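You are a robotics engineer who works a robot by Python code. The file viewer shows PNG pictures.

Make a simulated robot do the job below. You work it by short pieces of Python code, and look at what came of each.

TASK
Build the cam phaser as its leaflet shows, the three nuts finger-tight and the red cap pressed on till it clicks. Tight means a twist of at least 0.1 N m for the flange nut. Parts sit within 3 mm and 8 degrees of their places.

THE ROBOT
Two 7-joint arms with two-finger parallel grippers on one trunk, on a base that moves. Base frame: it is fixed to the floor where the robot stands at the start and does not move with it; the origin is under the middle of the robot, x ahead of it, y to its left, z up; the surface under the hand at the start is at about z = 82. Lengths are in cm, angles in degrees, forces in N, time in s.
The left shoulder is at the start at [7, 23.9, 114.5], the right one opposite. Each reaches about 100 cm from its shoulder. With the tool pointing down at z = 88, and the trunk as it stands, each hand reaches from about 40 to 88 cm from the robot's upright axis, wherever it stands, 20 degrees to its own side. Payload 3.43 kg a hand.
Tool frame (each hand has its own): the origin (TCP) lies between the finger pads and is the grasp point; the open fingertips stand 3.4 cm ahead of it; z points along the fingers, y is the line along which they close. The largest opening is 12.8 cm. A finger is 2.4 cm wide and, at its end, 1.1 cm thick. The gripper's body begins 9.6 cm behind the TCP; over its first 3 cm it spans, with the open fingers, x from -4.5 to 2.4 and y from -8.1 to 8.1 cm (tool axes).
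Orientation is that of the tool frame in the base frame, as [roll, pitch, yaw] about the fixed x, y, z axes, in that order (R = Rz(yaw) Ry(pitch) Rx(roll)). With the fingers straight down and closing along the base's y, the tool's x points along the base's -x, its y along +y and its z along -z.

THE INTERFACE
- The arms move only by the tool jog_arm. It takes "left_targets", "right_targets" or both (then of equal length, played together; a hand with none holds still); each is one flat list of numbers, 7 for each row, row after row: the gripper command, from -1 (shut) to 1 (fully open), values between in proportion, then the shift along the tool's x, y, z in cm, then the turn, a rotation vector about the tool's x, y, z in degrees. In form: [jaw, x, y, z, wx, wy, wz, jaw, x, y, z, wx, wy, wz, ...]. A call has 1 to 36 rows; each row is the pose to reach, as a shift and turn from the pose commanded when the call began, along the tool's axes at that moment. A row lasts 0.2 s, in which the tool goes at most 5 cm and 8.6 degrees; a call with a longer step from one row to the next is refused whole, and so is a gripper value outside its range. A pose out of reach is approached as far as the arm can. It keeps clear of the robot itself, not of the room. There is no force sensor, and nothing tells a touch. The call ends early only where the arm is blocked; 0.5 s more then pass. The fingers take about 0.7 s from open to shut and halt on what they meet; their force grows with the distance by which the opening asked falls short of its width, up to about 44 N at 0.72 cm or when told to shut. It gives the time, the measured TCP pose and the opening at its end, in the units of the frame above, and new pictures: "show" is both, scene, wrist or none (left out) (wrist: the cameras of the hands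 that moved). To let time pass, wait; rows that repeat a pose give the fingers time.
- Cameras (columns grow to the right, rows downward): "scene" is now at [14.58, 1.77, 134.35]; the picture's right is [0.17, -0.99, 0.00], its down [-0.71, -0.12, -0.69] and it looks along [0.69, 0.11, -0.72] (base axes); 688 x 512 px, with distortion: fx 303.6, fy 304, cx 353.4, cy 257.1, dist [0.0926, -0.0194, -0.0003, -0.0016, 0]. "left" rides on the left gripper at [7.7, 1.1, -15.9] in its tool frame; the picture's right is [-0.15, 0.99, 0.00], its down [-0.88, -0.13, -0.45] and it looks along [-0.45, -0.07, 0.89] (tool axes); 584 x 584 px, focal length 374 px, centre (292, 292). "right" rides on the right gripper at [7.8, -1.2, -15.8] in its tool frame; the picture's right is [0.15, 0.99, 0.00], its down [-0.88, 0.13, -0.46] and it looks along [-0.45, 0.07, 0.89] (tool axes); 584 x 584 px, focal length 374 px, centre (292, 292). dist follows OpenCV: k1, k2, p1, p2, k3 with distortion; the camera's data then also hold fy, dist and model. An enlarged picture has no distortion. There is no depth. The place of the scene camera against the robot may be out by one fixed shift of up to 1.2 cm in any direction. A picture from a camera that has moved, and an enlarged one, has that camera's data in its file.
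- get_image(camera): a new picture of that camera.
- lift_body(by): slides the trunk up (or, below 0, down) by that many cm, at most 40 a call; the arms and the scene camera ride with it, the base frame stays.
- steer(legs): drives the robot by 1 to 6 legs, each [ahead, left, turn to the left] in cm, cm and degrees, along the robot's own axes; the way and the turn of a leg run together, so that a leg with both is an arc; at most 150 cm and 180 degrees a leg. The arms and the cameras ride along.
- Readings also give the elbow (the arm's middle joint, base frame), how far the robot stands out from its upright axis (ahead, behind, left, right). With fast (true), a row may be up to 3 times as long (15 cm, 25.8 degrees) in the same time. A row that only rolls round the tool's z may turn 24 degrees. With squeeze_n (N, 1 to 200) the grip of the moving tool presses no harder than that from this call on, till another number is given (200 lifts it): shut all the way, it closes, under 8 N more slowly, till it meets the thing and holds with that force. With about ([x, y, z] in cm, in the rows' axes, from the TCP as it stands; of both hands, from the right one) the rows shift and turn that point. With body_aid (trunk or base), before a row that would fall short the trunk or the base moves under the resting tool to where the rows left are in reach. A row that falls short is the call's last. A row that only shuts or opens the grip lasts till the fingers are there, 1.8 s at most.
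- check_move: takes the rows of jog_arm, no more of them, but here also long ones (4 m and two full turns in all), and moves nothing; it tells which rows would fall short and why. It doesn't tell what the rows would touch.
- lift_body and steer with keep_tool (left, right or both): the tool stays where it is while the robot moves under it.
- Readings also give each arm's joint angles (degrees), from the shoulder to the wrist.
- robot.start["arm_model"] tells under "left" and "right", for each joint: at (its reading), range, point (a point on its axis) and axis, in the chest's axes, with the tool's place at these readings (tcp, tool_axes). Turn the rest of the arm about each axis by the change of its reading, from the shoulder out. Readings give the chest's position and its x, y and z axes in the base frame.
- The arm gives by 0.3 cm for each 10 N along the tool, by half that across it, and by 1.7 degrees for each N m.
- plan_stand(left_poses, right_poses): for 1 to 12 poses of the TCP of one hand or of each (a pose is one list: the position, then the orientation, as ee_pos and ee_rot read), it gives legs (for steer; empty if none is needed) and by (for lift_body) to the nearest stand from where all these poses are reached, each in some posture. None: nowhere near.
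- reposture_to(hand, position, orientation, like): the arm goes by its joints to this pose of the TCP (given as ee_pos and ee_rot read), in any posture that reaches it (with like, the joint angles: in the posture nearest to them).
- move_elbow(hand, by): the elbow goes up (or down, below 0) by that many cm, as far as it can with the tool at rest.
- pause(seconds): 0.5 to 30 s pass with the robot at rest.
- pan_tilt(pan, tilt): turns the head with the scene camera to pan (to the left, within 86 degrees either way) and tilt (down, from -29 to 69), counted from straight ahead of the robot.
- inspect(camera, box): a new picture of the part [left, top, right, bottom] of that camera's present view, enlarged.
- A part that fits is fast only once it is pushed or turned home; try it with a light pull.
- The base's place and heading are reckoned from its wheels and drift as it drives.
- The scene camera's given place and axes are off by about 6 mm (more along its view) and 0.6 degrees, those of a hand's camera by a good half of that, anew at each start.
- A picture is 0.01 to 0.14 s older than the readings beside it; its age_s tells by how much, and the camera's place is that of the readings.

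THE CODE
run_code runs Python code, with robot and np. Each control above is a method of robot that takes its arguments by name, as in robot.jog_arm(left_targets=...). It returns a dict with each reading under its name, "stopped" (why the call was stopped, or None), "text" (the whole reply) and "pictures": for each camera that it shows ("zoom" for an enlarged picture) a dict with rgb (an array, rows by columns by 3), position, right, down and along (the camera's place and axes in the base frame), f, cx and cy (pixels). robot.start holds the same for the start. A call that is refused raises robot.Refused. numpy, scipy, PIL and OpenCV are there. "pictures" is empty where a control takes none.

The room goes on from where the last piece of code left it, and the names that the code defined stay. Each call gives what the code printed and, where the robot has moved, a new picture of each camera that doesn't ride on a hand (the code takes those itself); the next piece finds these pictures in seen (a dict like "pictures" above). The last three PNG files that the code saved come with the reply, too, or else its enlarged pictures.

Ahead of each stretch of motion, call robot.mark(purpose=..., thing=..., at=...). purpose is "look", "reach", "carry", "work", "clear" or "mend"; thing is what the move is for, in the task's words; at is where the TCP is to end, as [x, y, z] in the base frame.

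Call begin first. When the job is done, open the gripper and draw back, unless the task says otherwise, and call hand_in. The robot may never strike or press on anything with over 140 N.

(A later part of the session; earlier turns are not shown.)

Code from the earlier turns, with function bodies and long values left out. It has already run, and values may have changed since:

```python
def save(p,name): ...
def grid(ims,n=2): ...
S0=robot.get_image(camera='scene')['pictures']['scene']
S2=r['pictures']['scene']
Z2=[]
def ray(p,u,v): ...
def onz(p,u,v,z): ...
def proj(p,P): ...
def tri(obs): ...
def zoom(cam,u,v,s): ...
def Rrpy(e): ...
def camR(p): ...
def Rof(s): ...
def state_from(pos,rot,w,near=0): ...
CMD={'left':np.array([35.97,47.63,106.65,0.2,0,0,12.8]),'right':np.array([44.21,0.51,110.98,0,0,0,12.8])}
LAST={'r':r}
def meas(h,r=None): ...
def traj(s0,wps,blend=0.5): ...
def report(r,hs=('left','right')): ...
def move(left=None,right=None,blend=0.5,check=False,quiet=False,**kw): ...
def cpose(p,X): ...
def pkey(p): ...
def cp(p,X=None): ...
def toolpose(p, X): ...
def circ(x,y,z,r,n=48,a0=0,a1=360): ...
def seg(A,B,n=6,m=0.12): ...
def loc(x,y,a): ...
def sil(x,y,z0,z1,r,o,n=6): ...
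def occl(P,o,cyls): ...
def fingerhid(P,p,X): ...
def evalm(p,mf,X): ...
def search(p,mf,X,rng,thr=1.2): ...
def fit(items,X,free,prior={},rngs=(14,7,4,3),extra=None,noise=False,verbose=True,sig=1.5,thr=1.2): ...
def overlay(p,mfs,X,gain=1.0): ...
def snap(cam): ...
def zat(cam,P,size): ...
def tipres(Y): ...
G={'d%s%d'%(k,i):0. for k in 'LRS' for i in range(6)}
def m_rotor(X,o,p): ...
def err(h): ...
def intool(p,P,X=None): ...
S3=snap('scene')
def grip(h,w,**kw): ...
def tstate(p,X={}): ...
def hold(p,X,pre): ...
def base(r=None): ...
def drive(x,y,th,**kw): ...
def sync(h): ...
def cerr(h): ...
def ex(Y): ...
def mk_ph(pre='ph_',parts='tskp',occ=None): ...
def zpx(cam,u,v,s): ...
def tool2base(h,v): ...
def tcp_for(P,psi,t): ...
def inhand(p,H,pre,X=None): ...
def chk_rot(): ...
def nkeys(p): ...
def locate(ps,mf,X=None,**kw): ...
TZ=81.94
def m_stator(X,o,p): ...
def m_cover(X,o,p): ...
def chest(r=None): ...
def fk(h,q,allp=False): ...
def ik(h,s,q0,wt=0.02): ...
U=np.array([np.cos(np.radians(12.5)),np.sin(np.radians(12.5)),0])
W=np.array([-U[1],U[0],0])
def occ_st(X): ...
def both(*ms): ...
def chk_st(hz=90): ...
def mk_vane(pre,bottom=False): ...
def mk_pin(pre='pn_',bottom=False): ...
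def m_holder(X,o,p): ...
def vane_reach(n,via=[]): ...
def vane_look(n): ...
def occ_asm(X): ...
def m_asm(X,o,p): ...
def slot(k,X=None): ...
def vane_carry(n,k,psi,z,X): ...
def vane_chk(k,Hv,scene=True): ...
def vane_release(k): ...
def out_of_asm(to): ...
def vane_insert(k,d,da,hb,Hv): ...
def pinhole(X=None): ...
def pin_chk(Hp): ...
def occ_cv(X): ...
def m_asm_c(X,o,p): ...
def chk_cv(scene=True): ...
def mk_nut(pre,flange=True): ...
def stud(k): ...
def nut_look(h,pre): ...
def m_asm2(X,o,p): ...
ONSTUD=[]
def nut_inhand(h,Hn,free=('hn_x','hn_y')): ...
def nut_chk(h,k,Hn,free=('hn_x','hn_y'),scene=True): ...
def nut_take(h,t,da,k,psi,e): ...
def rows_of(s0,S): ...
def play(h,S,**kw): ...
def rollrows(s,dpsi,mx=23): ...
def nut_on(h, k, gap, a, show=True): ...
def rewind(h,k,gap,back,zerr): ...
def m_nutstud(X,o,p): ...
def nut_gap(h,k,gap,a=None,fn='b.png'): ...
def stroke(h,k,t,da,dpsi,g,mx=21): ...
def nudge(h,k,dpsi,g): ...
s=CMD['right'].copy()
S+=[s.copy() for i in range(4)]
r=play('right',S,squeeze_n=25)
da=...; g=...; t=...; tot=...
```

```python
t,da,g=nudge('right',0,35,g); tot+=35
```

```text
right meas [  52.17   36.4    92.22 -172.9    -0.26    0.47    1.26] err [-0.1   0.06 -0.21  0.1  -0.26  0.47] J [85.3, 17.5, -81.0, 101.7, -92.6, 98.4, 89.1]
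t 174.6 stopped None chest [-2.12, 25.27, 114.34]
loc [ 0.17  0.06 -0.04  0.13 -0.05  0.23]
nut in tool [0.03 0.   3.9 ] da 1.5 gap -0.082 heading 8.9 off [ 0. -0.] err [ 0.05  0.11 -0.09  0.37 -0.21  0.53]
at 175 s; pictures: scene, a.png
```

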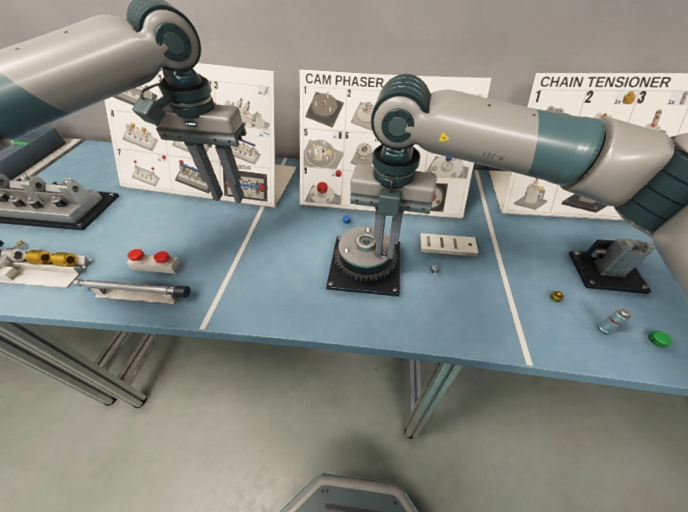

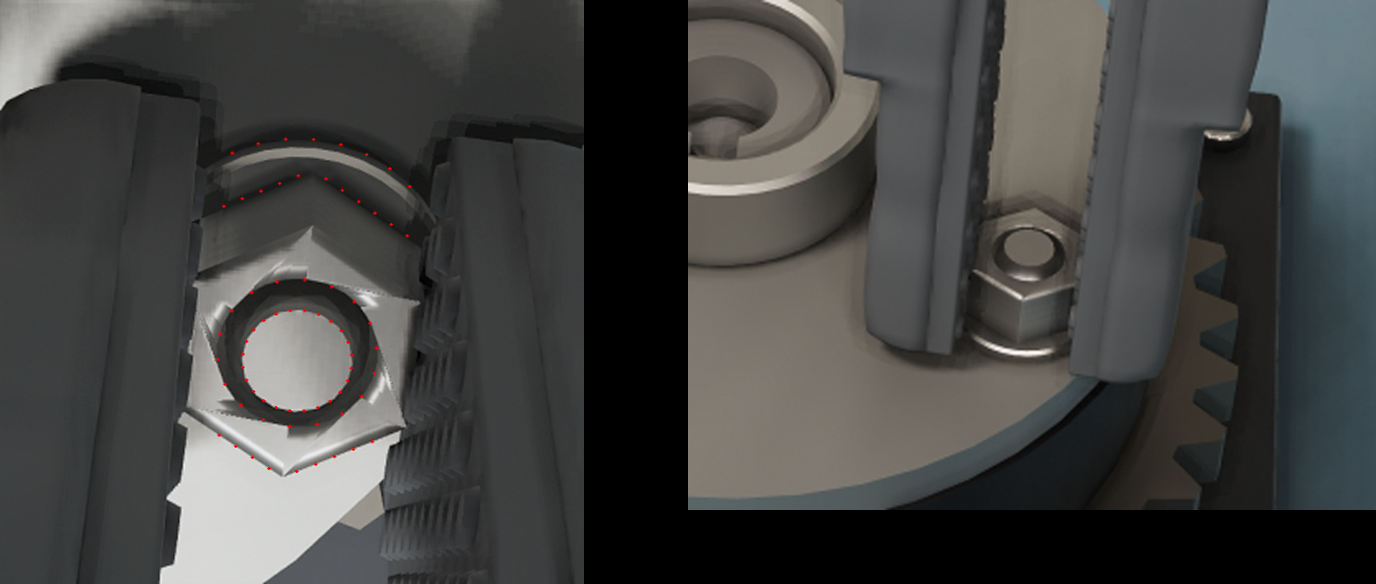

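```python
t,da,g=nudge('right',0,15,g); tot+=15
```

```text
right meas [  52.37   36.45   92.3  -187.7    -0.24    0.44    1.29] err [ 0.1   0.11 -0.13  0.3  -0.24  0.44] J [85.1, 17.6, -80.7, 101.8, -92.9, 98.6, 103.9]
t 176.1 stopped None chest [-2.09, 25.38, 114.32]
loc [ 0.12  0.04 -0.07  0.09 -0.03  0.02]
nut in tool [-0.04 -0.01  3.9 ] da 8.4 gap -0.084 heading 0.8 off [ 0. -0.] err [ 0.12  0.11 -0.1   0.42 -0.27  0.54]
at 176 s; pictures: scene, a.png
```

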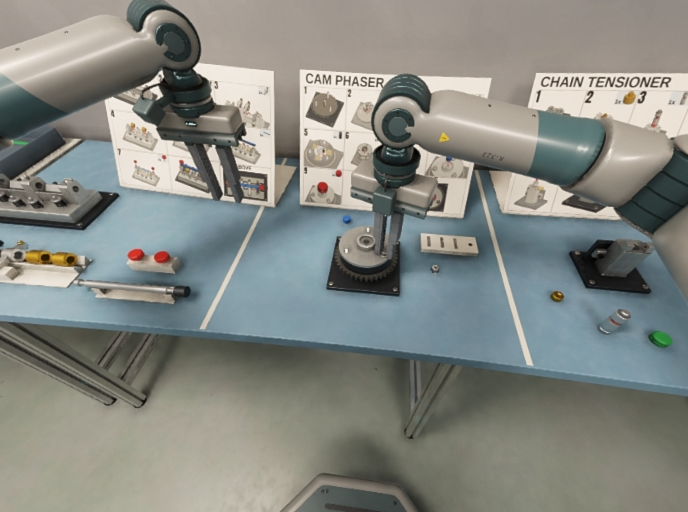

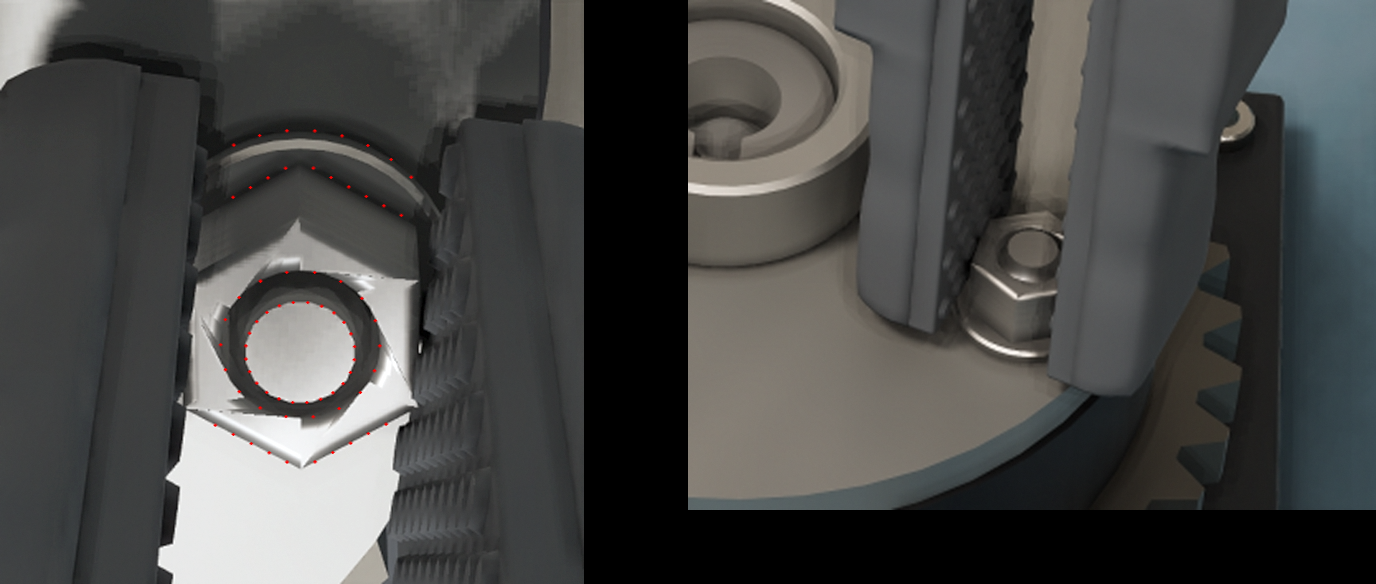

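```python
def nudge(h,k,dpsi,g,a=None):
    r=play(h,rollrows(CMD[h].copy(),-dpsi,12)); report(r,[h]); return nut_gap(h,k,g-dpsi/360*0.125,a=a,fn='a.png')
t,da,g=nudge('right',0,7,g,a=0.0); tot+=7
```

```text
right meas [  52.41   36.42   92.31 -194.6     0.12    0.07    1.32] err [ 0.14  0.08 -0.12  0.4   0.12  0.07] J [84.9, 17.8, -80.5, 102.2, -93.3, 98.5, 111.0]
t 176.9 stopped None chest [-2.07, 25.41, 114.32]
loc [ 0.14 -0.11 -0.04  0.07  0.    0.17]
nut in tool [-0.1  0.   3.9] da 14.9 gap -0.087 heading 0.4 off [0. 0.] err [ 0.16  0.07 -0.1   0.54  0.16  0.35]
at 177 s; pictures: scene, a.png
```

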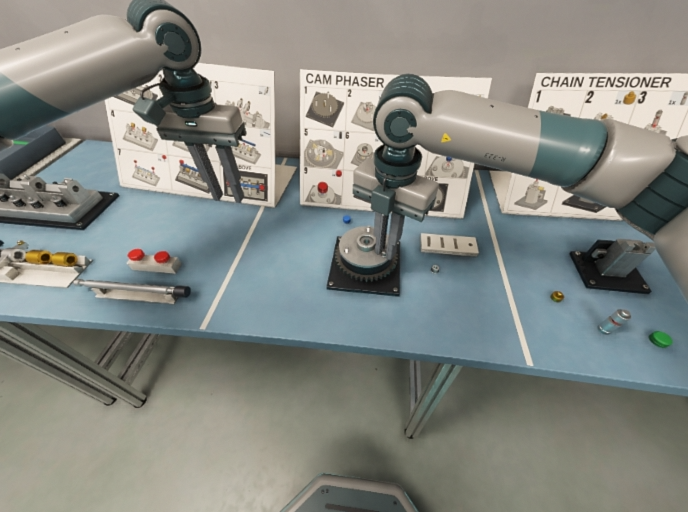

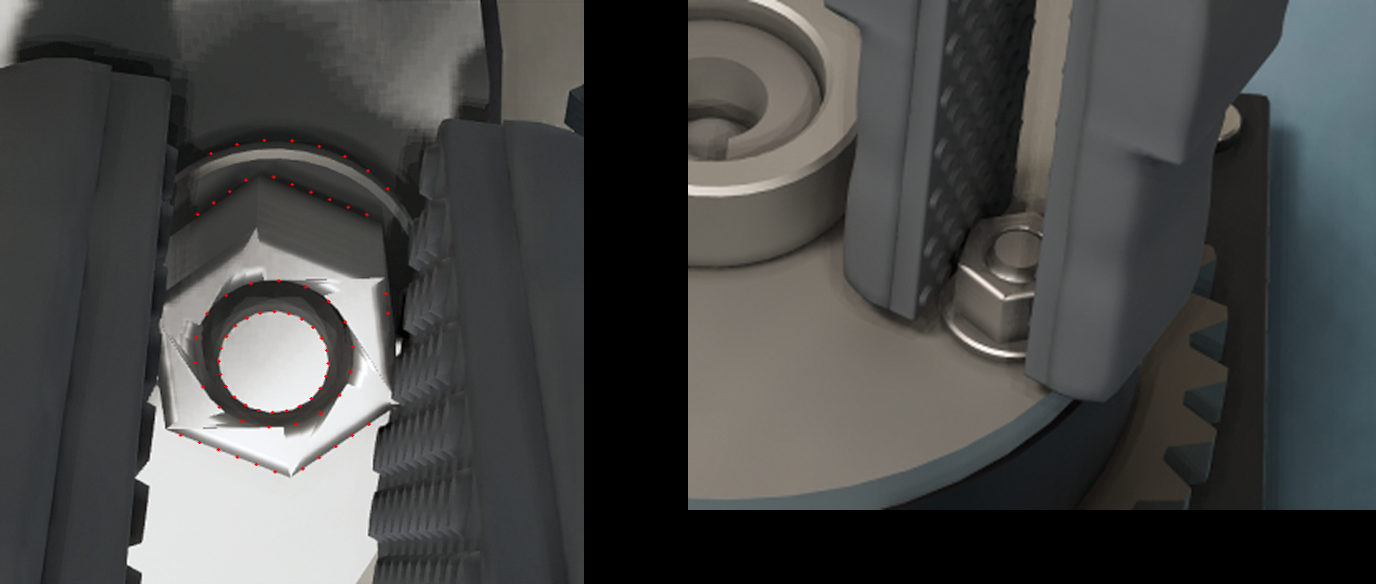

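```python
ONSTUD.append(0); NUTH={0:0.4}
robot.mark(purpose='clear',thing='flange nut',at=[*stud(0)[:2],95.5])
s=CMD['right'].copy(); s[6]=1.85; S=[s.copy(),s.copy()]
for dz in(0.8,2.0,3.0): q=s.copy(); q[2]+=dz; S.append(q)
play('right',S,squeeze_n=200)
psi=G['n2_a']%60; tp=np.array([G['n2_x'],G['n2_y'],TZ+0.38+3.4])
robot.mark(purpose='reach',thing='flange nut',at=tp.tolist())
tp=tp-[0.09,0.09,-0.05]
wp=[dict(p=[tp[0]-.5,tp[1]+1,94.5],psi=psi-40,w=2.6,om=95),dict(p=tp+[0,0,2.5],psi=psi,v=12,om=95),dict(p=tp,v=6)]
c=move(right=wp,check=True)
if 'every' in c['text']:
    move(right=wp,fast=True); z,X,t,da=nut_look('right','n2_')
```

```text
18 rows: every row is in reach
right meas [57.06 26.04 85.66 46.5  -0.08  0.21  2.62] err [-0.12  0.08 -0.11  0.13 -0.08  0.21] J [80.8, 31.2, -84.8, 104.2, -97.5, 92.4, -141.3]
t 182.7 stopped None chest [-2.12, 25.39, 114.47]
in tool [-0.02 -0.06  3.73] da 0.2
at 183 s; pictures: scene, a.png
```

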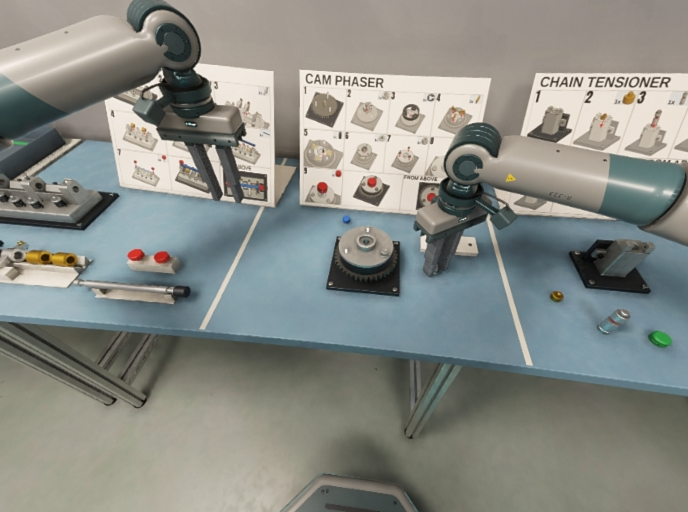

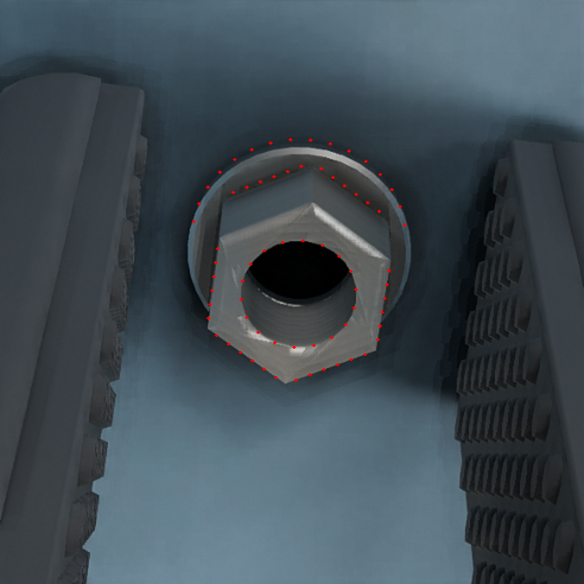

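```python
s=stud(1); q,e=ik('right',np.array([s[0],s[1],92.5,12.5,0,0]),np.array(LAST['r']['right_joint angles'])); print(q)
psi=round(12.5+q[6]+163); print(psi)
Hn=nut_take('right',t,da,1,psi,np.array([0.1,0.05,0.0]))
X,d,gap,Hn=nut_chk('right',1,Hn)
```

```text
[  86.56    9.96  -82.09   83.7   -94.3    96.92 -106.67]
69
right meas [57.23 25.98 85.65 46.4  -0.14 -0.    1.23] err [ 0.    0.05 -0.12 -0.14 -0.14 -0.  ] J [80.9, 31.3, -84.8, 104.1, -97.7, 92.3, -141.4]
t 184.2 stopped None chest [-2.11, 25.39, 114.47]
{'t': array([ 0.01, -0.01,  3.73]), 'a': np.float64(0.0)}
right meas [58.11 41.26 93.91 68.8   0.29  0.21  1.23] err [ 0.3  -0.28  0.06 -0.2   0.29  0.21] J [88.4, 10.8, -82.4, 84.9, -92.4, 96.8, -162.3]
t 186.8 stopped None chest [-2.23, 25.42, 114.5]
loc [ 0.05 -0.15 -0.03 -0.03 -0.02 -0.03]
held [ 0.02 -0.01  3.73] 0.0 need [-0.06  0.21  0.  ] gap over cover 1.632 tool [57.97 41.36 93.88 68.8   0.39  0.1   1.23] dz cmd 0.03
loc [ 0.49 -0.06 -0.39 -0.26  0.12  0.32]
at 187 s; pictures: scene, a.png
```

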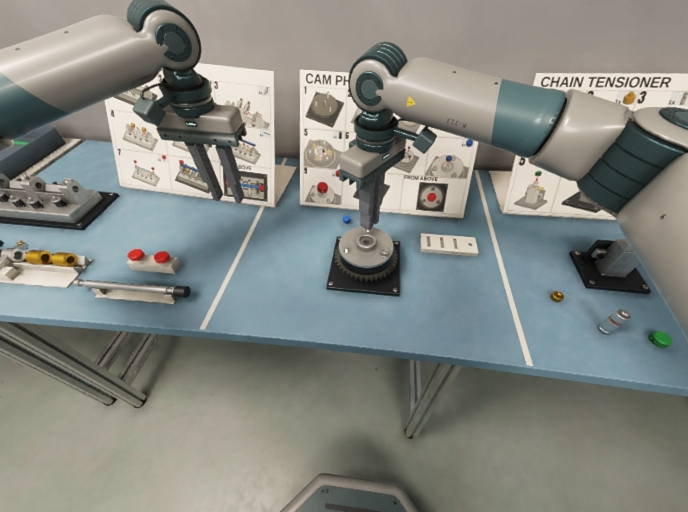

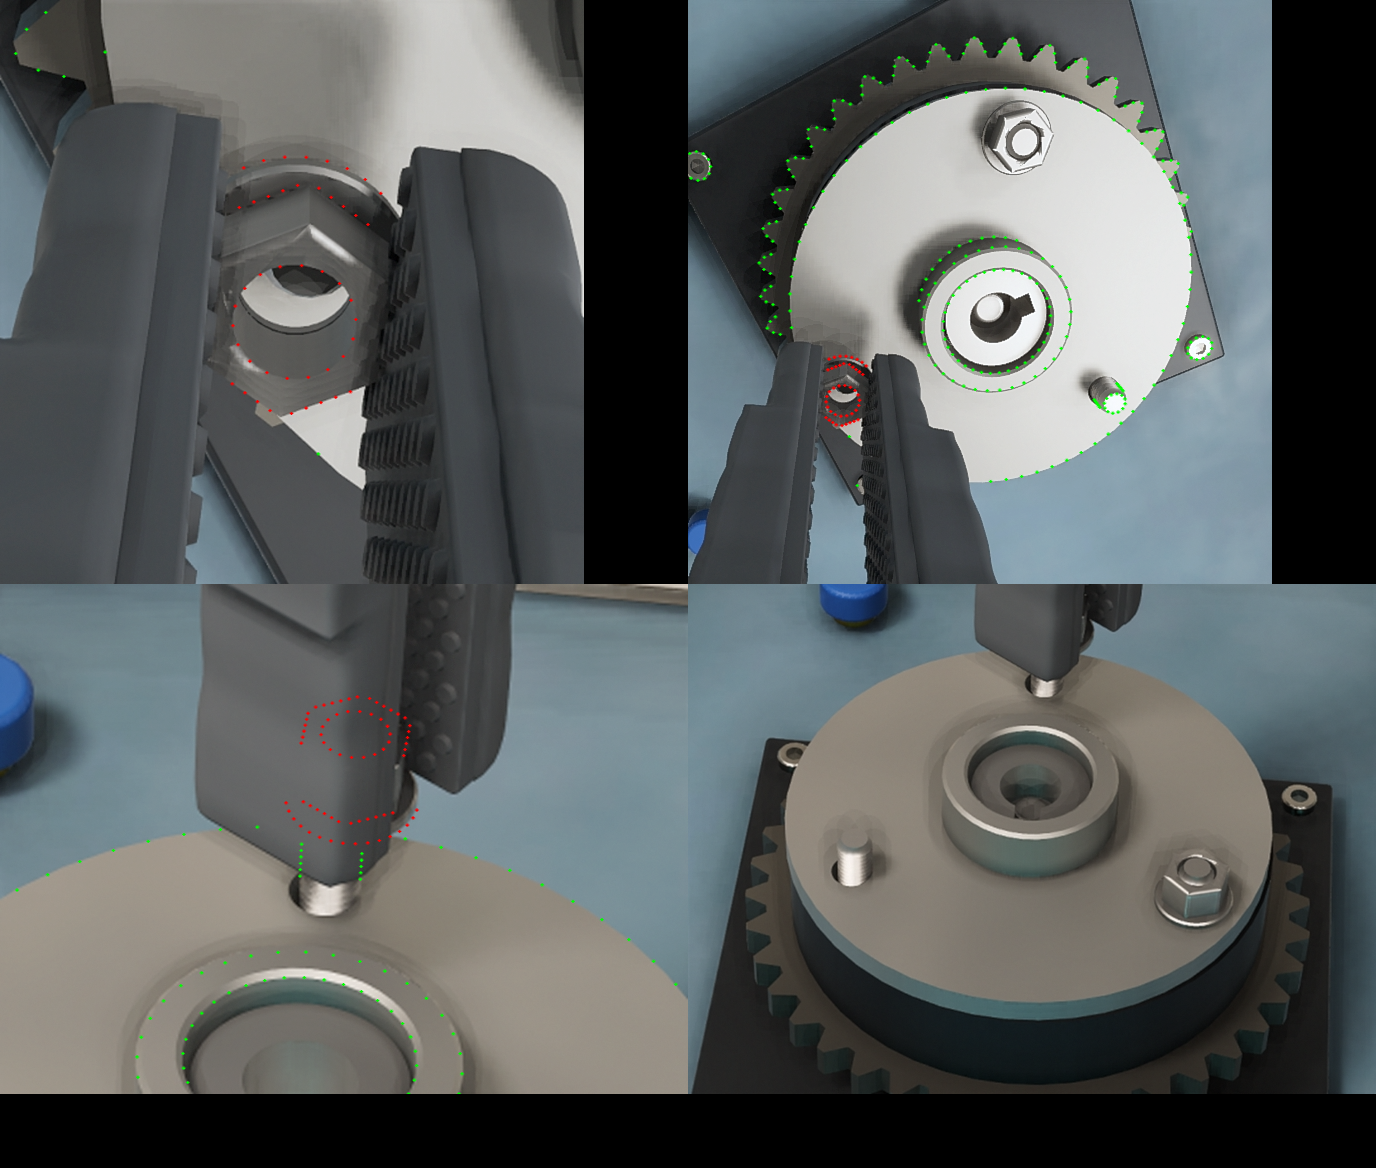

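```python
def nut_seat(h,k,d,gap,Hn):
    for i in range(2):
        if np.linalg.norm(d)>0.08:
            move(**{h:[dict(d=d+[0,0,-(gap-1.27)],v=2)]},blend=0.3); X,d,gap,Hn=nut_chk(h,k,Hn,scene=False)
    if np.linalg.norm(d)<=0.08:
        move(**{h:[dict(d=d*0.8+[0,0,-min(0.3,gap-1.15)],v=2),dict(d=[0,0,-(gap-0.25)+min(0.3,gap-1.15)],v=1.8)]},blend=0.3); X,d,gap,Hn=nut_chk(h,k,Hn)
    return X,d,gap,Hn
X,d,gap,Hn=nut_seat('right',1,d,gap,Hn)
```

```text
right meas [57.83 41.63 93.48 68.8   0.2   0.24  1.23] err [ 0.08 -0.12 -0.   -0.2   0.2   0.24] J [88.1, 10.4, -82.5, 84.6, -92.6, 96.6, -162.3]
t 187.6 stopped None chest [-2.23, 25.44, 114.5]
loc [-0.06 -0.17  0.06 -0.06  0.05 -0.01]
held [ 0.02 -0.01  3.73] 0.0 need [ 0.03 -0.07  0.  ] gap over cover 1.238 tool [57.89 41.65 93.49 68.78  0.35  0.15  1.23] dz cmd 0.00
right meas [57.88 41.39 92.7  68.6   0.07  0.19  1.23] err [ 0.1  -0.31  0.2  -0.4   0.07  0.19] J [87.6, 10.5, -82.9, 84.7, -93.1, 96.2, -162.2]
t 188.8 stopped None chest [-2.27, 25.37, 114.51]
loc [ 0.08 -0.13  0.04 -0.01  0.04  0.03]
held [ 0.03 -0.01  3.73] 0.0 need [0.02 0.06 0.  ] gap over cover 0.531 tool [57.89 41.53 92.78 68.69  0.22  0.01  1.23] dz cmd 0.28
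loc [ 0.52 -0.05 -0.41 -0.27  0.12  0.32]
at 189 s; pictures: scene, a.png
```

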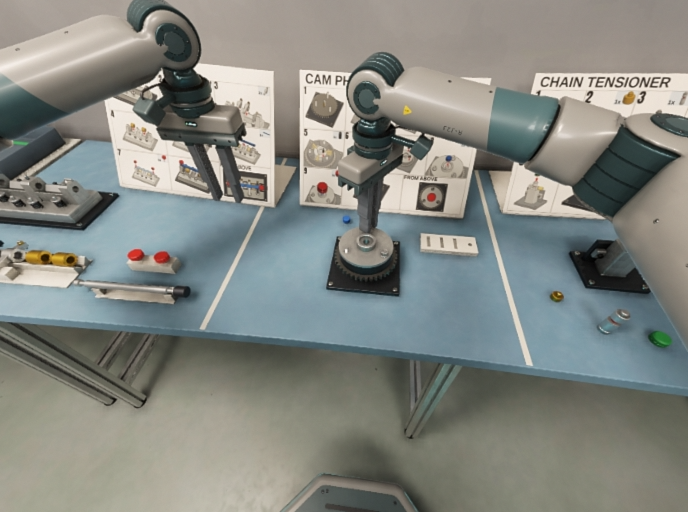

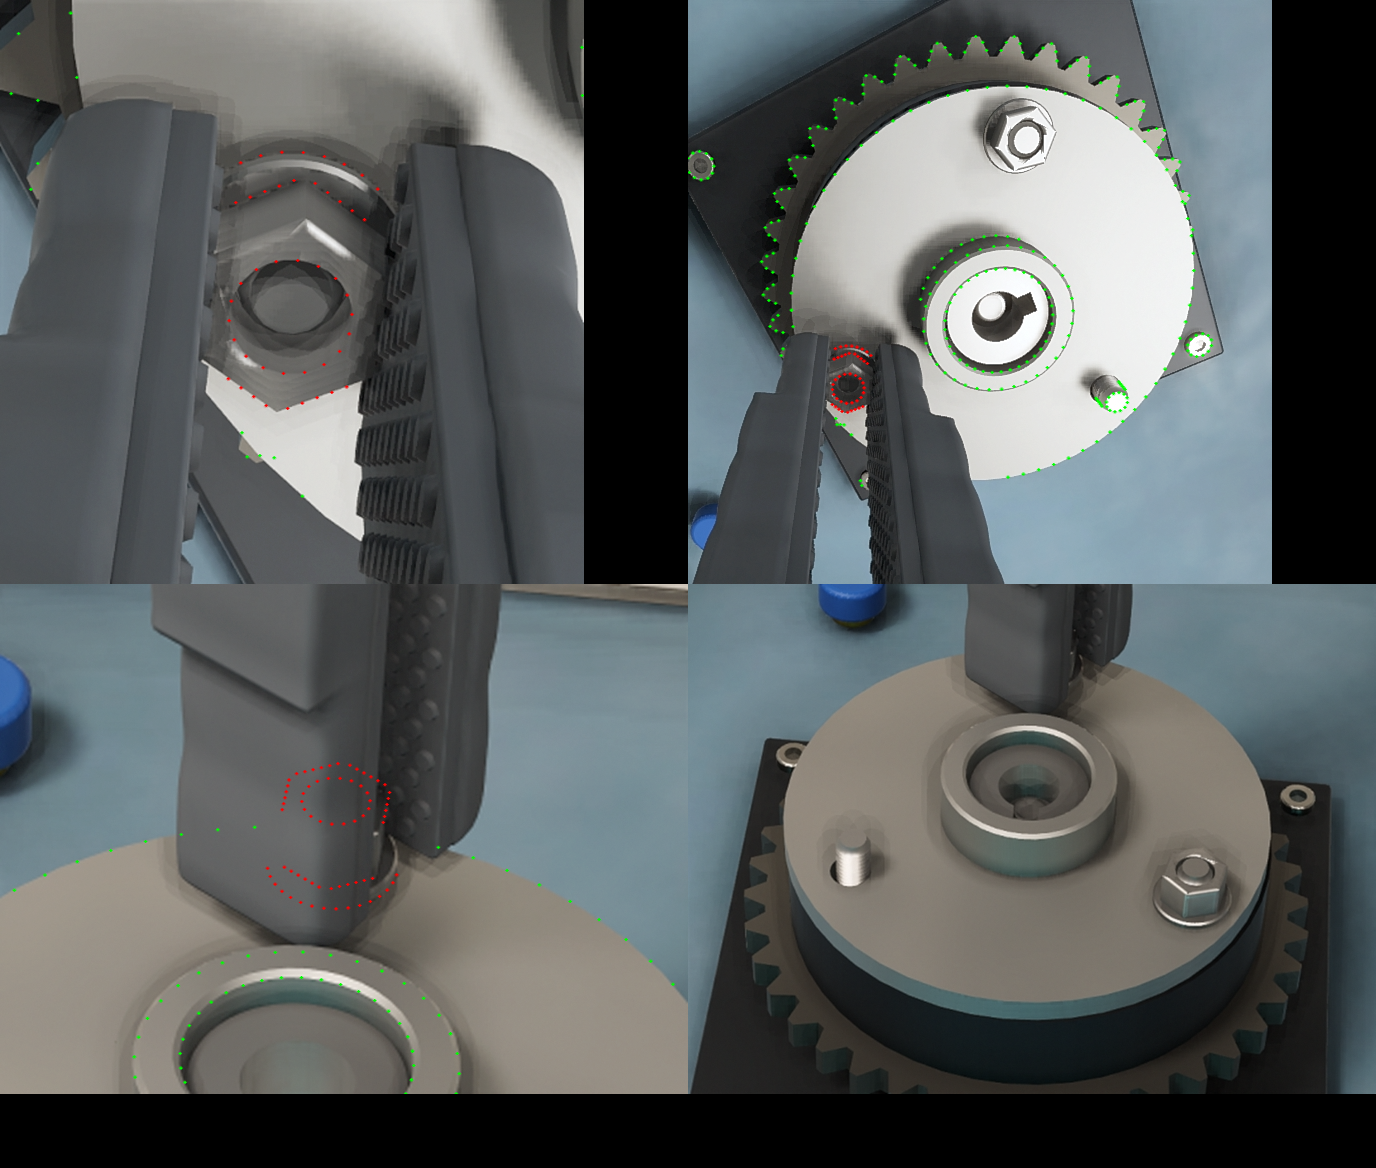

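```python
robot.mark(purpose='work',thing='flange nut',at=[*stud(1)[:2],92.3])
r=play('right',rollrows(CMD['right'].copy(),-325,21)); report(r,['right']); tot=325
t,da,g=nut_gap('right',1,0.31,fn='a.png')
def cycle(h,k,g,dpsi,zerr=0.0):
    rewind(h,k,g+0.085+0.03,300,zerr)
    t,da,g=nut_gap(h,k,g)
    if abs(da)>6 or np.hypot(*t[:2])>0.25 or t[2]<3.76: print('CHECK'); return t,da,g,False
    t,da,g2=stroke(h,k,t,da,dpsi,g)
    ok=abs(da)<5 and LAST['r'][h+'_gripper_width']<1.31 and abs((g-g2)-dpsi/360*.125)<0.04
    return t,da,g2,ok
ok=abs(g-0.305)<0.05
for i in range(3):
    if not ok: break
    t,da,g,ok=cycle('right',1,g,300); tot+=300
print(tot,ok)
```

```text
right meas [  57.94   41.59   92.59 -255.7    -0.12    0.07    1.23] err [ 0.16 -0.11  0.09  0.3  -0.12  0.07] J [84.0, 9.9, -77.8, 84.6, -97.2, 100.5, 161.8]
t 192.7 stopped None chest [-2.23, 25.5, 114.51]
loc [ 0.09 -0.1  -0.09  0.03 -0.05  0.23]
nut in tool [-0.03 -0.    3.83] da 0.1 gap 0.305 heading 44.5 off [-0.   -0.02] err [ 0.15 -0.17  0.16  0.39  0.15  0.11]
right meas [57.83 41.75 92.65 43.9  -0.14  0.14  1.78] err [ 0.05  0.05 -0.05 -0.1  -0.14  0.14] J [88.5, 10.3, -84.5, 84.6, -92.2, 95.1, -137.2]
t 197.4 stopped None chest [-2.05, 25.49, 114.41]
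loc [-0.01 -0.08  0.06 -0.05  0.02 -0.01]
nut in tool [ 0.05 -0.22  3.92] da 0.1 gap 0.307 heading 44.1 off [-0.01 -0.  ] err [ 0.01  0.06  0.04 -0.04  0.06  0.03]
right meas [  57.92   41.58   92.5  -256.1     0.22    0.36    1.23] err [ 0.05  0.03 -0.2  -0.1   0.22  0.36] J [82.6, 9.9, -76.1, 84.8, -98.4, 101.4, 161.9]
t 202.0 stopped None chest [-2.05, 25.43, 114.62]
loc [ 0.07 -0.08  0.02 -0.02 -0.06  0.22]
nut in tool [ 0.05 -0.    3.85] da 0.5 gap 0.198 heading 44.7 off [ 0.   -0.02] err [ 0.06  0.02 -0.13  0.14  0.52  0.44]
right meas [57.99 41.66 92.52 44.1  -0.28  0.29  1.73] err [ 0.12  0.11 -0.07  0.1  -0.28  0.29] J [88.4, 10.5, -85.1, 84.4, -92.1, 94.6, -137.8]
t 206.7 stopped None chest [-2.04, 25.45, 114.8]
loc [-0.09 -0.23 -0.11 -0.07  0.05 -0.01]
nut in tool [0.01 0.07 3.85] da -0.3 gap 0.210 heading 43.9 off [-0.01 -0.  ] err [ 0.11 -0.01 -0.02  0.12 -0.05  0.19]
right meas [  57.96   41.6    92.43 -255.9     0.24    0.27    1.23] err [ 0.13  0.02 -0.16  0.1   0.24  0.27] J [84.7, 10.2, -78.7, 84.8, -96.1, 99.3, 162.1]
t 211.5 stopped None chest [-2.1, 25.46, 114.25]
loc [ 0.06 -0.03 -0.03  0.01  0.    0.01]
nut in tool [ 0.03 -0.    3.81] da 0.4 gap 0.095 heading 44.6 off [-0.   -0.02] err [ 0.1  -0.03 -0.16  0.16  0.51  0.38]
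right meas [57.97 41.65 92.42 43.9  -0.35  0.22  1.73] err [ 0.14  0.07 -0.07 -0.1  -0.35  0.22] J [88.5, 10.4, -84.5, 84.3, -92.0, 95.1, -137.7]
t 216.4 stopped None chest [-2.1, 25.45, 114.24]
loc [-0.08 -0.08 -0.   -0.03  0.03  0.01]
nut in tool [ 0.04 -0.06  3.81] da -0.0 gap 0.101 heading 44.0 off [-0.01 -0.01] err [ 0.09  0.06 -0.06  0.08 -0.07  0.27]
right meas [  57.91   41.64   92.36 -255.9     0.05    0.22    1.23] err [ 0.08  0.06 -0.13  0.1   0.05  0.22] J [82.4, 9.7, -76.0, 84.8, -98.8, 101.6, 161.7]
t 221.9 stopped None chest [-2.1, 25.39, 114.66]
loc [-0.06 -0.14 -0.02  0.04 -0.01  0.04]
nut in tool [ 0.01 -0.    3.81] da 0.1 gap -0.009 heading 44.2 off [ 0.   -0.01] err [ 0.11 -0.02 -0.17  0.09  0.17  0.4 ]
1225 True
at 222 s; pictures: scene, b.png, a.png
```

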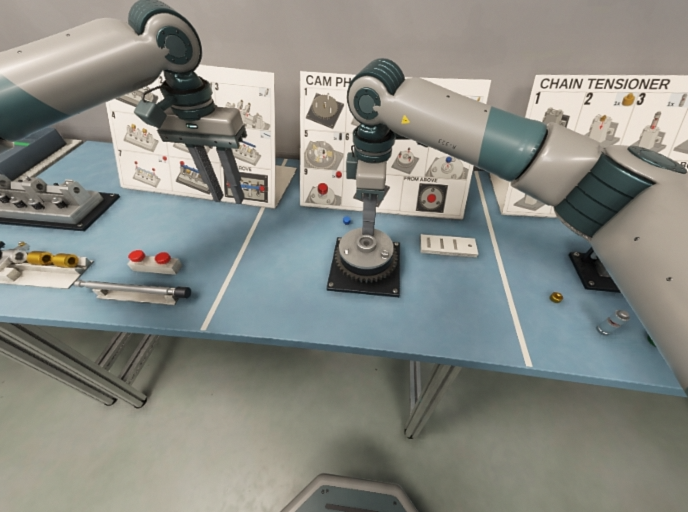

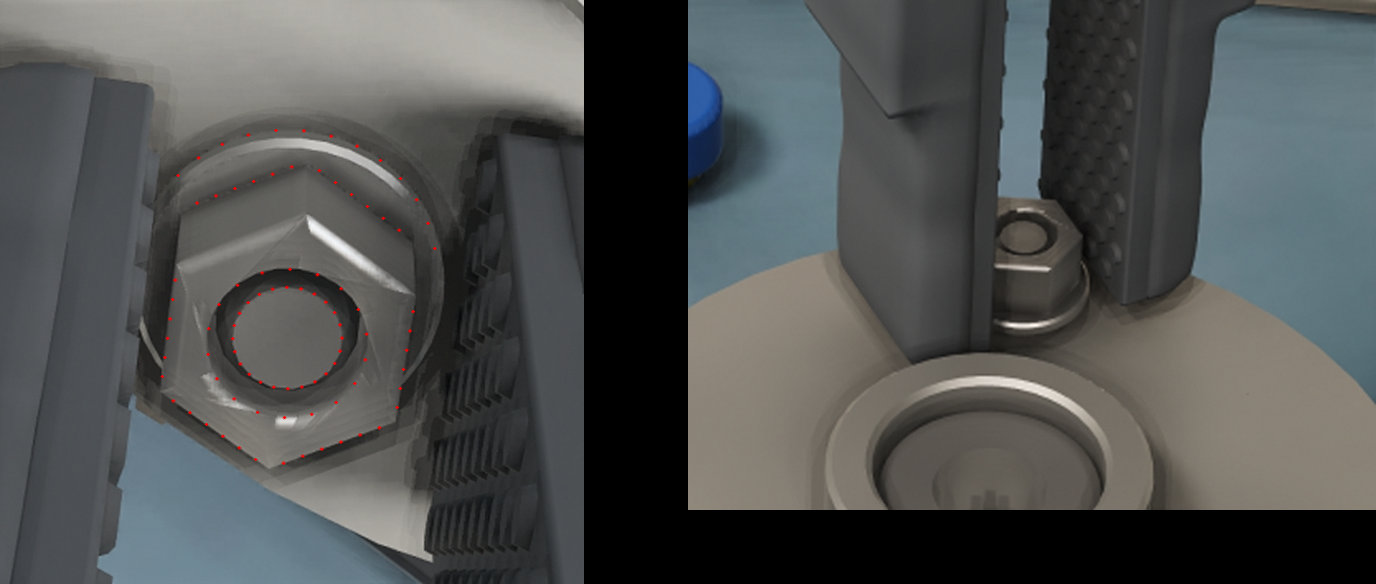

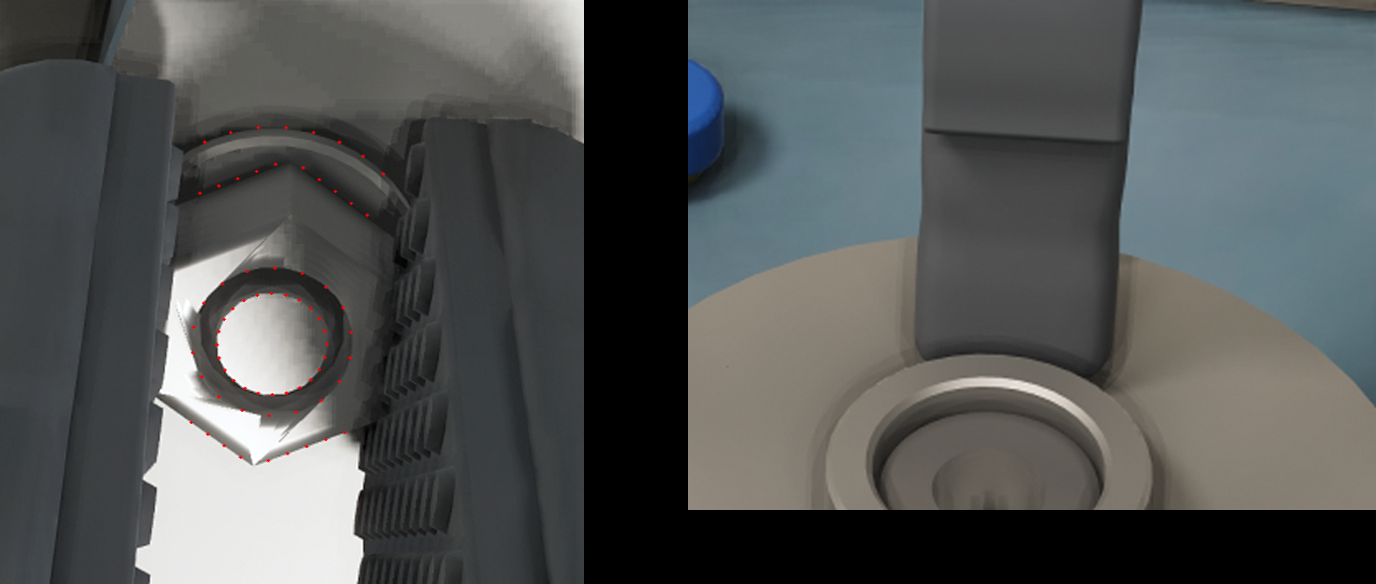

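```python
def final(h,k,g,dpsi):
    rewind(h,k,g+0.085+0.05,300,0.0); t,da,g=nut_gap(h,k,g)
    if abs(da)>6 or np.hypot(*t[:2])>0.25 or t[2]<3.76: print('CHECK'); return t,da,g
    s=CMD[h].copy(); c=np.array([t[0],t[1],0.])
    if np.linalg.norm(c)>0.07: s[:3]+=tool2base(h,c)*0.8
    s[6]=0; S=[s.copy() for i in range(4)]+rollrows(s,-(dpsi-24),21)
    for a in(9,8,7): q=S[-1].copy(); q[3]-=a; S.append(q)
    r=play(h,S,squeeze_n=25); report(r,[h])
    return nut_gap(h,k,-0.085,a=CMD[h][3]+8,fn='a.png')
t,da,g=final('right',1,g,243)
```

```text
right meas [57.9  41.6  92.28 43.9  -0.14  0.29  1.7 ] err [ 0.07  0.02 -0.13 -0.1  -0.14  0.29] J [88.2, 10.6, -84.7, 84.6, -92.2, 94.7, -137.4]
t 227.5 stopped None chest [-2.12, 25.37, 114.64]
loc [ 0.14 -0.13  0.06  0.   -0.01  0.07]
nut in tool [-0.05 -0.    3.91] da 0.0 gap -0.002 heading 43.9 off [-0.01 -0.01] err [ 0.06 -0.04  0.02 -0.08  0.01  0.22]
right meas [  57.91   41.63   92.17 -198.7    -0.09    0.35    1.31] err [ 0.08  0.05 -0.24  0.3  -0.09  0.35] J [85.1, 10.0, -79.9, 84.4, -95.7, 98.9, 104.8]
t 232.3 stopped None chest [-2.09, 25.41, 114.41]
loc [ 0.19  0.02  0.03  0.07 -0.03  0.21]
nut in tool [-0.07 -0.    3.82] da 10.9 gap -0.085 heading 52.3 off [ 0.   -0.01] err [ 0.19 -0.03 -0.15  0.46 -0.17  0.49]
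at 232 s; pictures: scene, b.png, a.png
```

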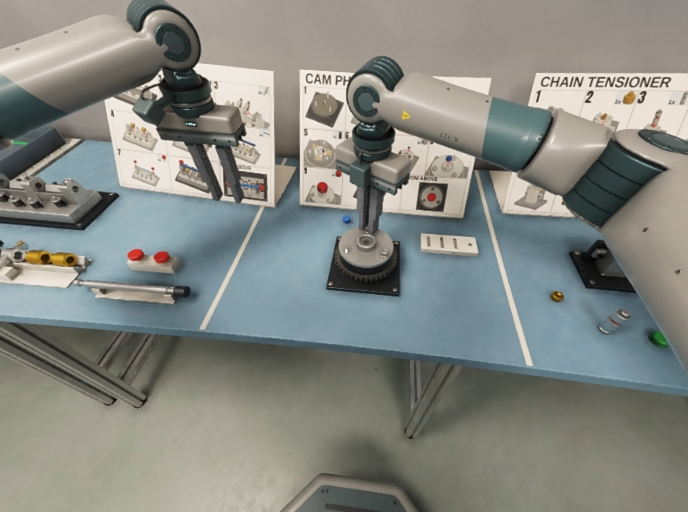

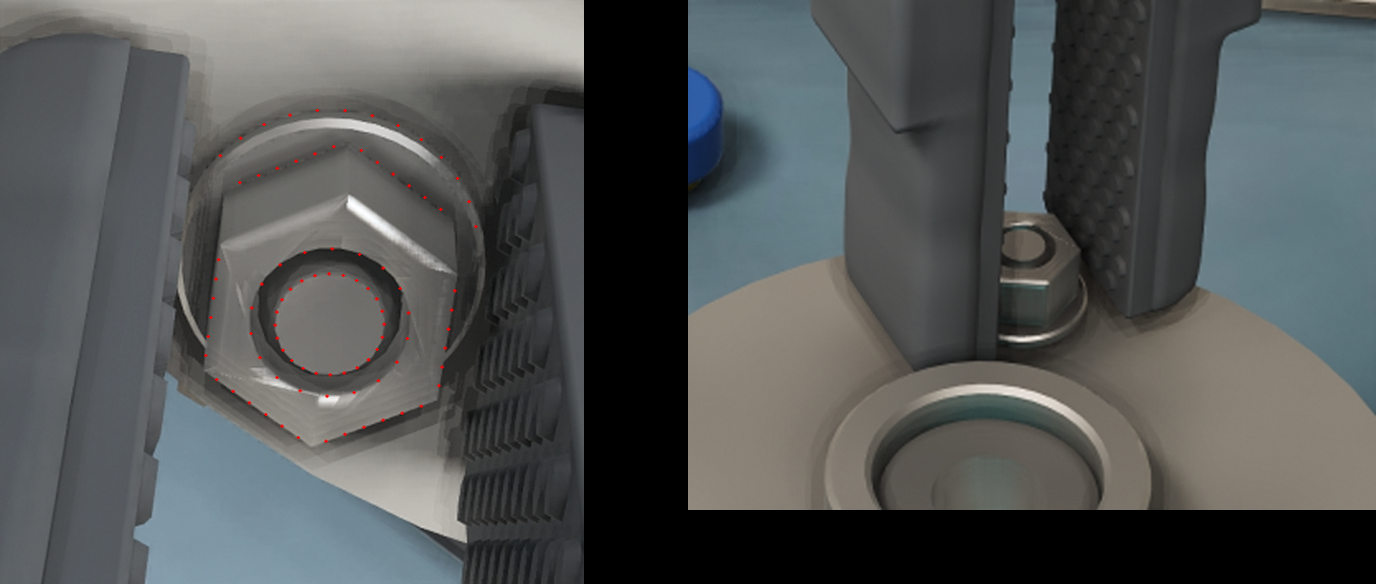

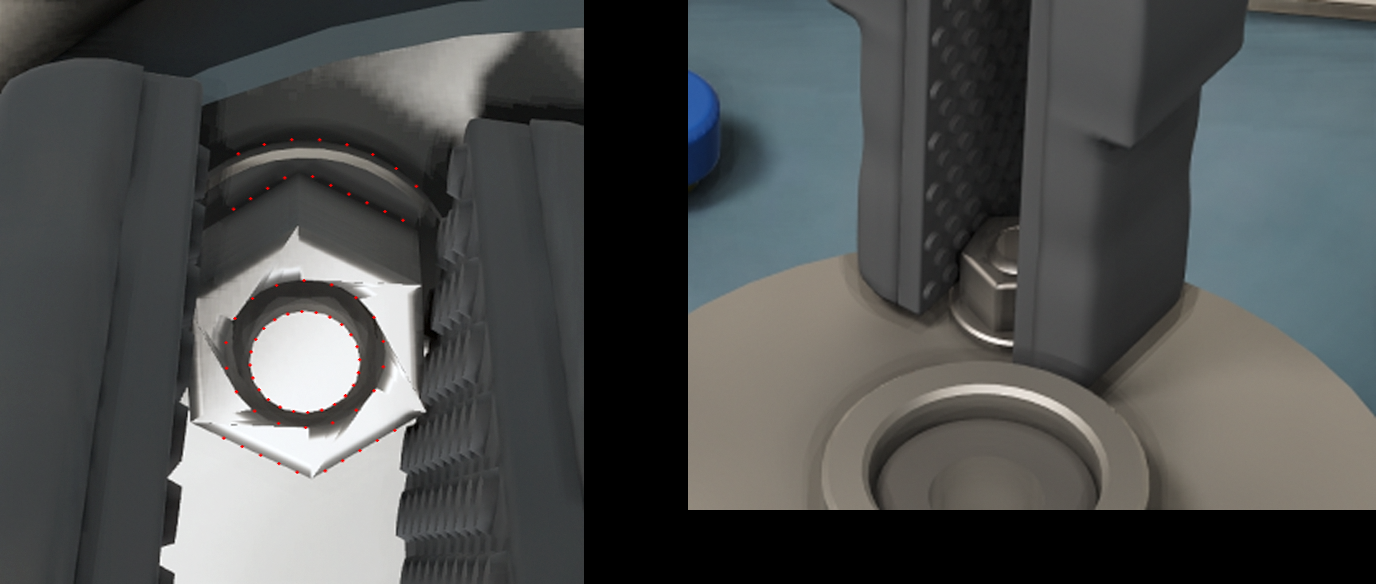

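```python
def uw(P): return np.array([P@U,P@W,P[2]])
for p in (Z2[0],S3,S0,S2): p['cam']='scene'
print('nut3',uw(onz(Z2[0],341,322,TZ)),'tube',uw(onz(Z2[0],385,313,TZ)),'bar end',uw(onz(Z2[0],290,303,TZ)))
print('filter plate',uw(onz(Z2[0],403,232,TZ)),uw(onz(Z2[0],287,178,TZ)))
print('cap',uw(onz(S3,411,178,TZ)))
for z in(94,96,98,100): print('tower top',z,uw(onz(S3,362,142,z)))
b=base(); print(uw(np.array([b[0],b[1],0])),uw(chest()[0]))
c0=chest()[0]
for wst in(-30,-38,-45):
    sh=W*(c0@W-wst)
    for h,P,psi in(('left',U*54.8+W*-59.7+[0,0,85.7],12),('right',U*52.9+W*-87.9+[0,0,86],12)):
        q,e=ik(h,np.array([*(P+sh),psi,0,0]),np.array(LAST['r'][h+'_joint angles'])*[1,1,1,1,1,1,0]+[0,0,0,0,0,0,80 if h=='left' else -120]); print(wst,h,q,round(e,2),uw(fk(h,q,True)[2][3]-sh))
```

```text
nut3 [ 55.6  -60.37  81.94] tube [ 53.99 -62.96  81.94] bar end [ 59.53 -59.77  81.94]
filter plate [ 58.92 -71.15  81.94] [ 70.01 -71.21  81.94]
cap [ 53.1  -88.49  81.94]
tower top 94 [ 65.34 -77.79  94.  ]
tower top 96 [ 62.67 -74.34  96.  ]
tower top 98 [ 59.99 -70.89  98.  ]
tower top 100 [ 57.32 -67.45 100.  ]
[ 2.64 25.14  0.  ] [  3.46  25.26 114.41]
-30 left [ 83.51 -20.   -90.    66.35  83.19 -87.15  85.79] 1.89 [ 48.98 -23.91 109.95]
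-30 right [  77.54   80.71  -82.83   99.88  -92.94   85.21 -160.25] 0.0 [ 20.17 -95.87 112.58]
-38 left [ 80.78 -11.81 -86.47  77.6   79.9  -93.26  88.25] 0.0 [ 50.85 -26.14 107.96]
-38 right [  77.16   76.97  -82.21  109.31  -94.38   86.43 -147.14] 0.0 [  22.8  -103.12  111.94]
-45 left [ 80.13  -2.15 -85.83  89.69  79.98 -94.39  90.5 ] 0.0 [ 52.17 -26.05 107.29]
-45 right [  76.69   71.77  -81.4   115.61  -95.59   88.09 -135.79] 0.0 [  26.35 -108.79  111.04]
at 232 s; pictures: none, as the robot has not moved
```

```python
ONSTUD.append(1); NUTH[1]=52.3
robot.mark(purpose='clear',thing='flange nut',at=[*stud(1)[:2],95.5])
s=CMD['right'].copy(); s[6]=1.85; S=[s.copy(),s.copy()]
for dz in(0.8,2.2,3.6): q=s.copy(); q[2]+=dz; S.append(q)
play('right',S,squeeze_n=200)
DW=67.0
def P3(u,w,z): return U*u+W*w+np.array([0,0,z])
robot.mark(purpose='reach',thing='red cap and third flange nut',at=P3(53,-88.4,86).tolist())
wr=[dict(p=P3(52,-87+DW,98),psi=5,w=7,om=80,v=20)]; wl=[dict(t=0.4),dict(p=P3(54.5,-53+DW,98),psi=60,w=2.4,v=19)]
c=move(left=wl,right=wr,check=True)
if 'every' in c['text']:
    move(left=wl,right=wr,fast=True,blend=0.7)
    HOME=base().copy(); tg=HOME[:2]-W[:2]*DW
    r=drive(tg[0],tg[1],HOME[2]); sync('left'); sync('right')
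    r=robot.pan_tilt(pan=-28,tilt=48); LAST['r']=r
    save(grid([snap('left')['rgb'],snap('right')['rgb']]),'a.png')
```

```text
17 rows: every row is in reach
left meas [50.09 25.3  98.18 59.6  -0.07  0.27  2.4 ] err [-0.09 -0.16  0.18 -0.4  -0.07  0.27] J [92.6, 2.2, -81.0, 95.2, 93.5, -98.6, 140.6]
right meas [55.08 -8.21 97.94  4.9  -0.01  0.1   7.  ] err [-0.02  0.06 -0.06 -0.1  -0.01  0.1 ] J [85.2, 73.9, -71.7, 115.1, -85.4, 103.0, -130.8]
t 239.7 stopped None chest [-2.1, 24.99, 114.21]
base [ 12.   -40.02  12.2 ]
left meas [ 64.65 -40.25  98.1   59.3   -0.02   0.36   2.4 ] err [-0.39 -0.2   0.1  -0.3  -0.02  0.36] J [92.5, 2.2, -81.1, 95.2, 93.4, -98.6, 140.6]
right meas [ 69.42 -73.87  97.83   4.5    0.08   0.21   7.  ] err [-0.3  -0.06 -0.17 -0.1   0.08  0.21] J [85.2, 73.9, -71.7, 115.1, -85.4, 103.0, -130.8]
t 244.1 stopped None chest [12.48, -40.36, 114.19]
left [ 64.86 -40.14  97.95  59.54   0.02   0.27   2.4 ]
right [ 69.41 -73.9   97.98   4.63   0.18   0.09   7.  ]
at 245 s; pictures: scene, a.png
```

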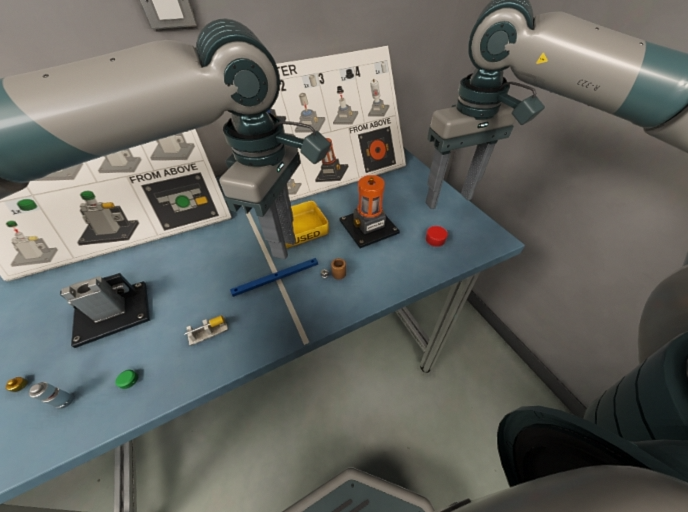

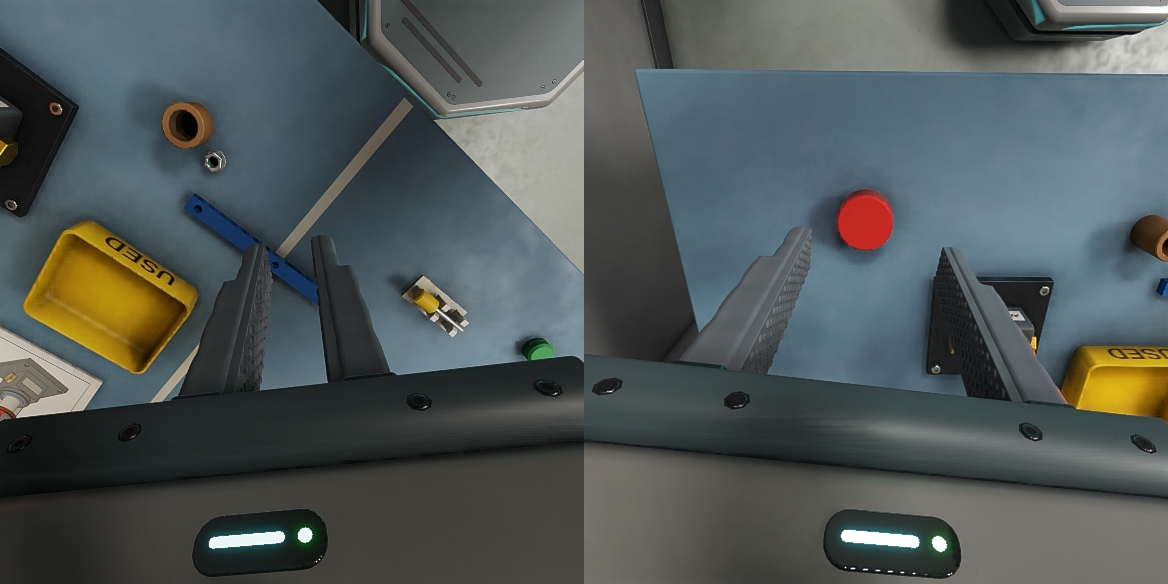

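```python
n3a=zpx('left',198,138,100); cpa=zpx('right',282,220,90); n3s=zpx('scene',333,269,50); cps=zpx('scene',436,236,50)
save(grid([n3a['rgb'],cpa['rgb'],n3s['rgb'],cps['rgb']]),'a.png')
```

```text
at 245 s; pictures: a.png
```

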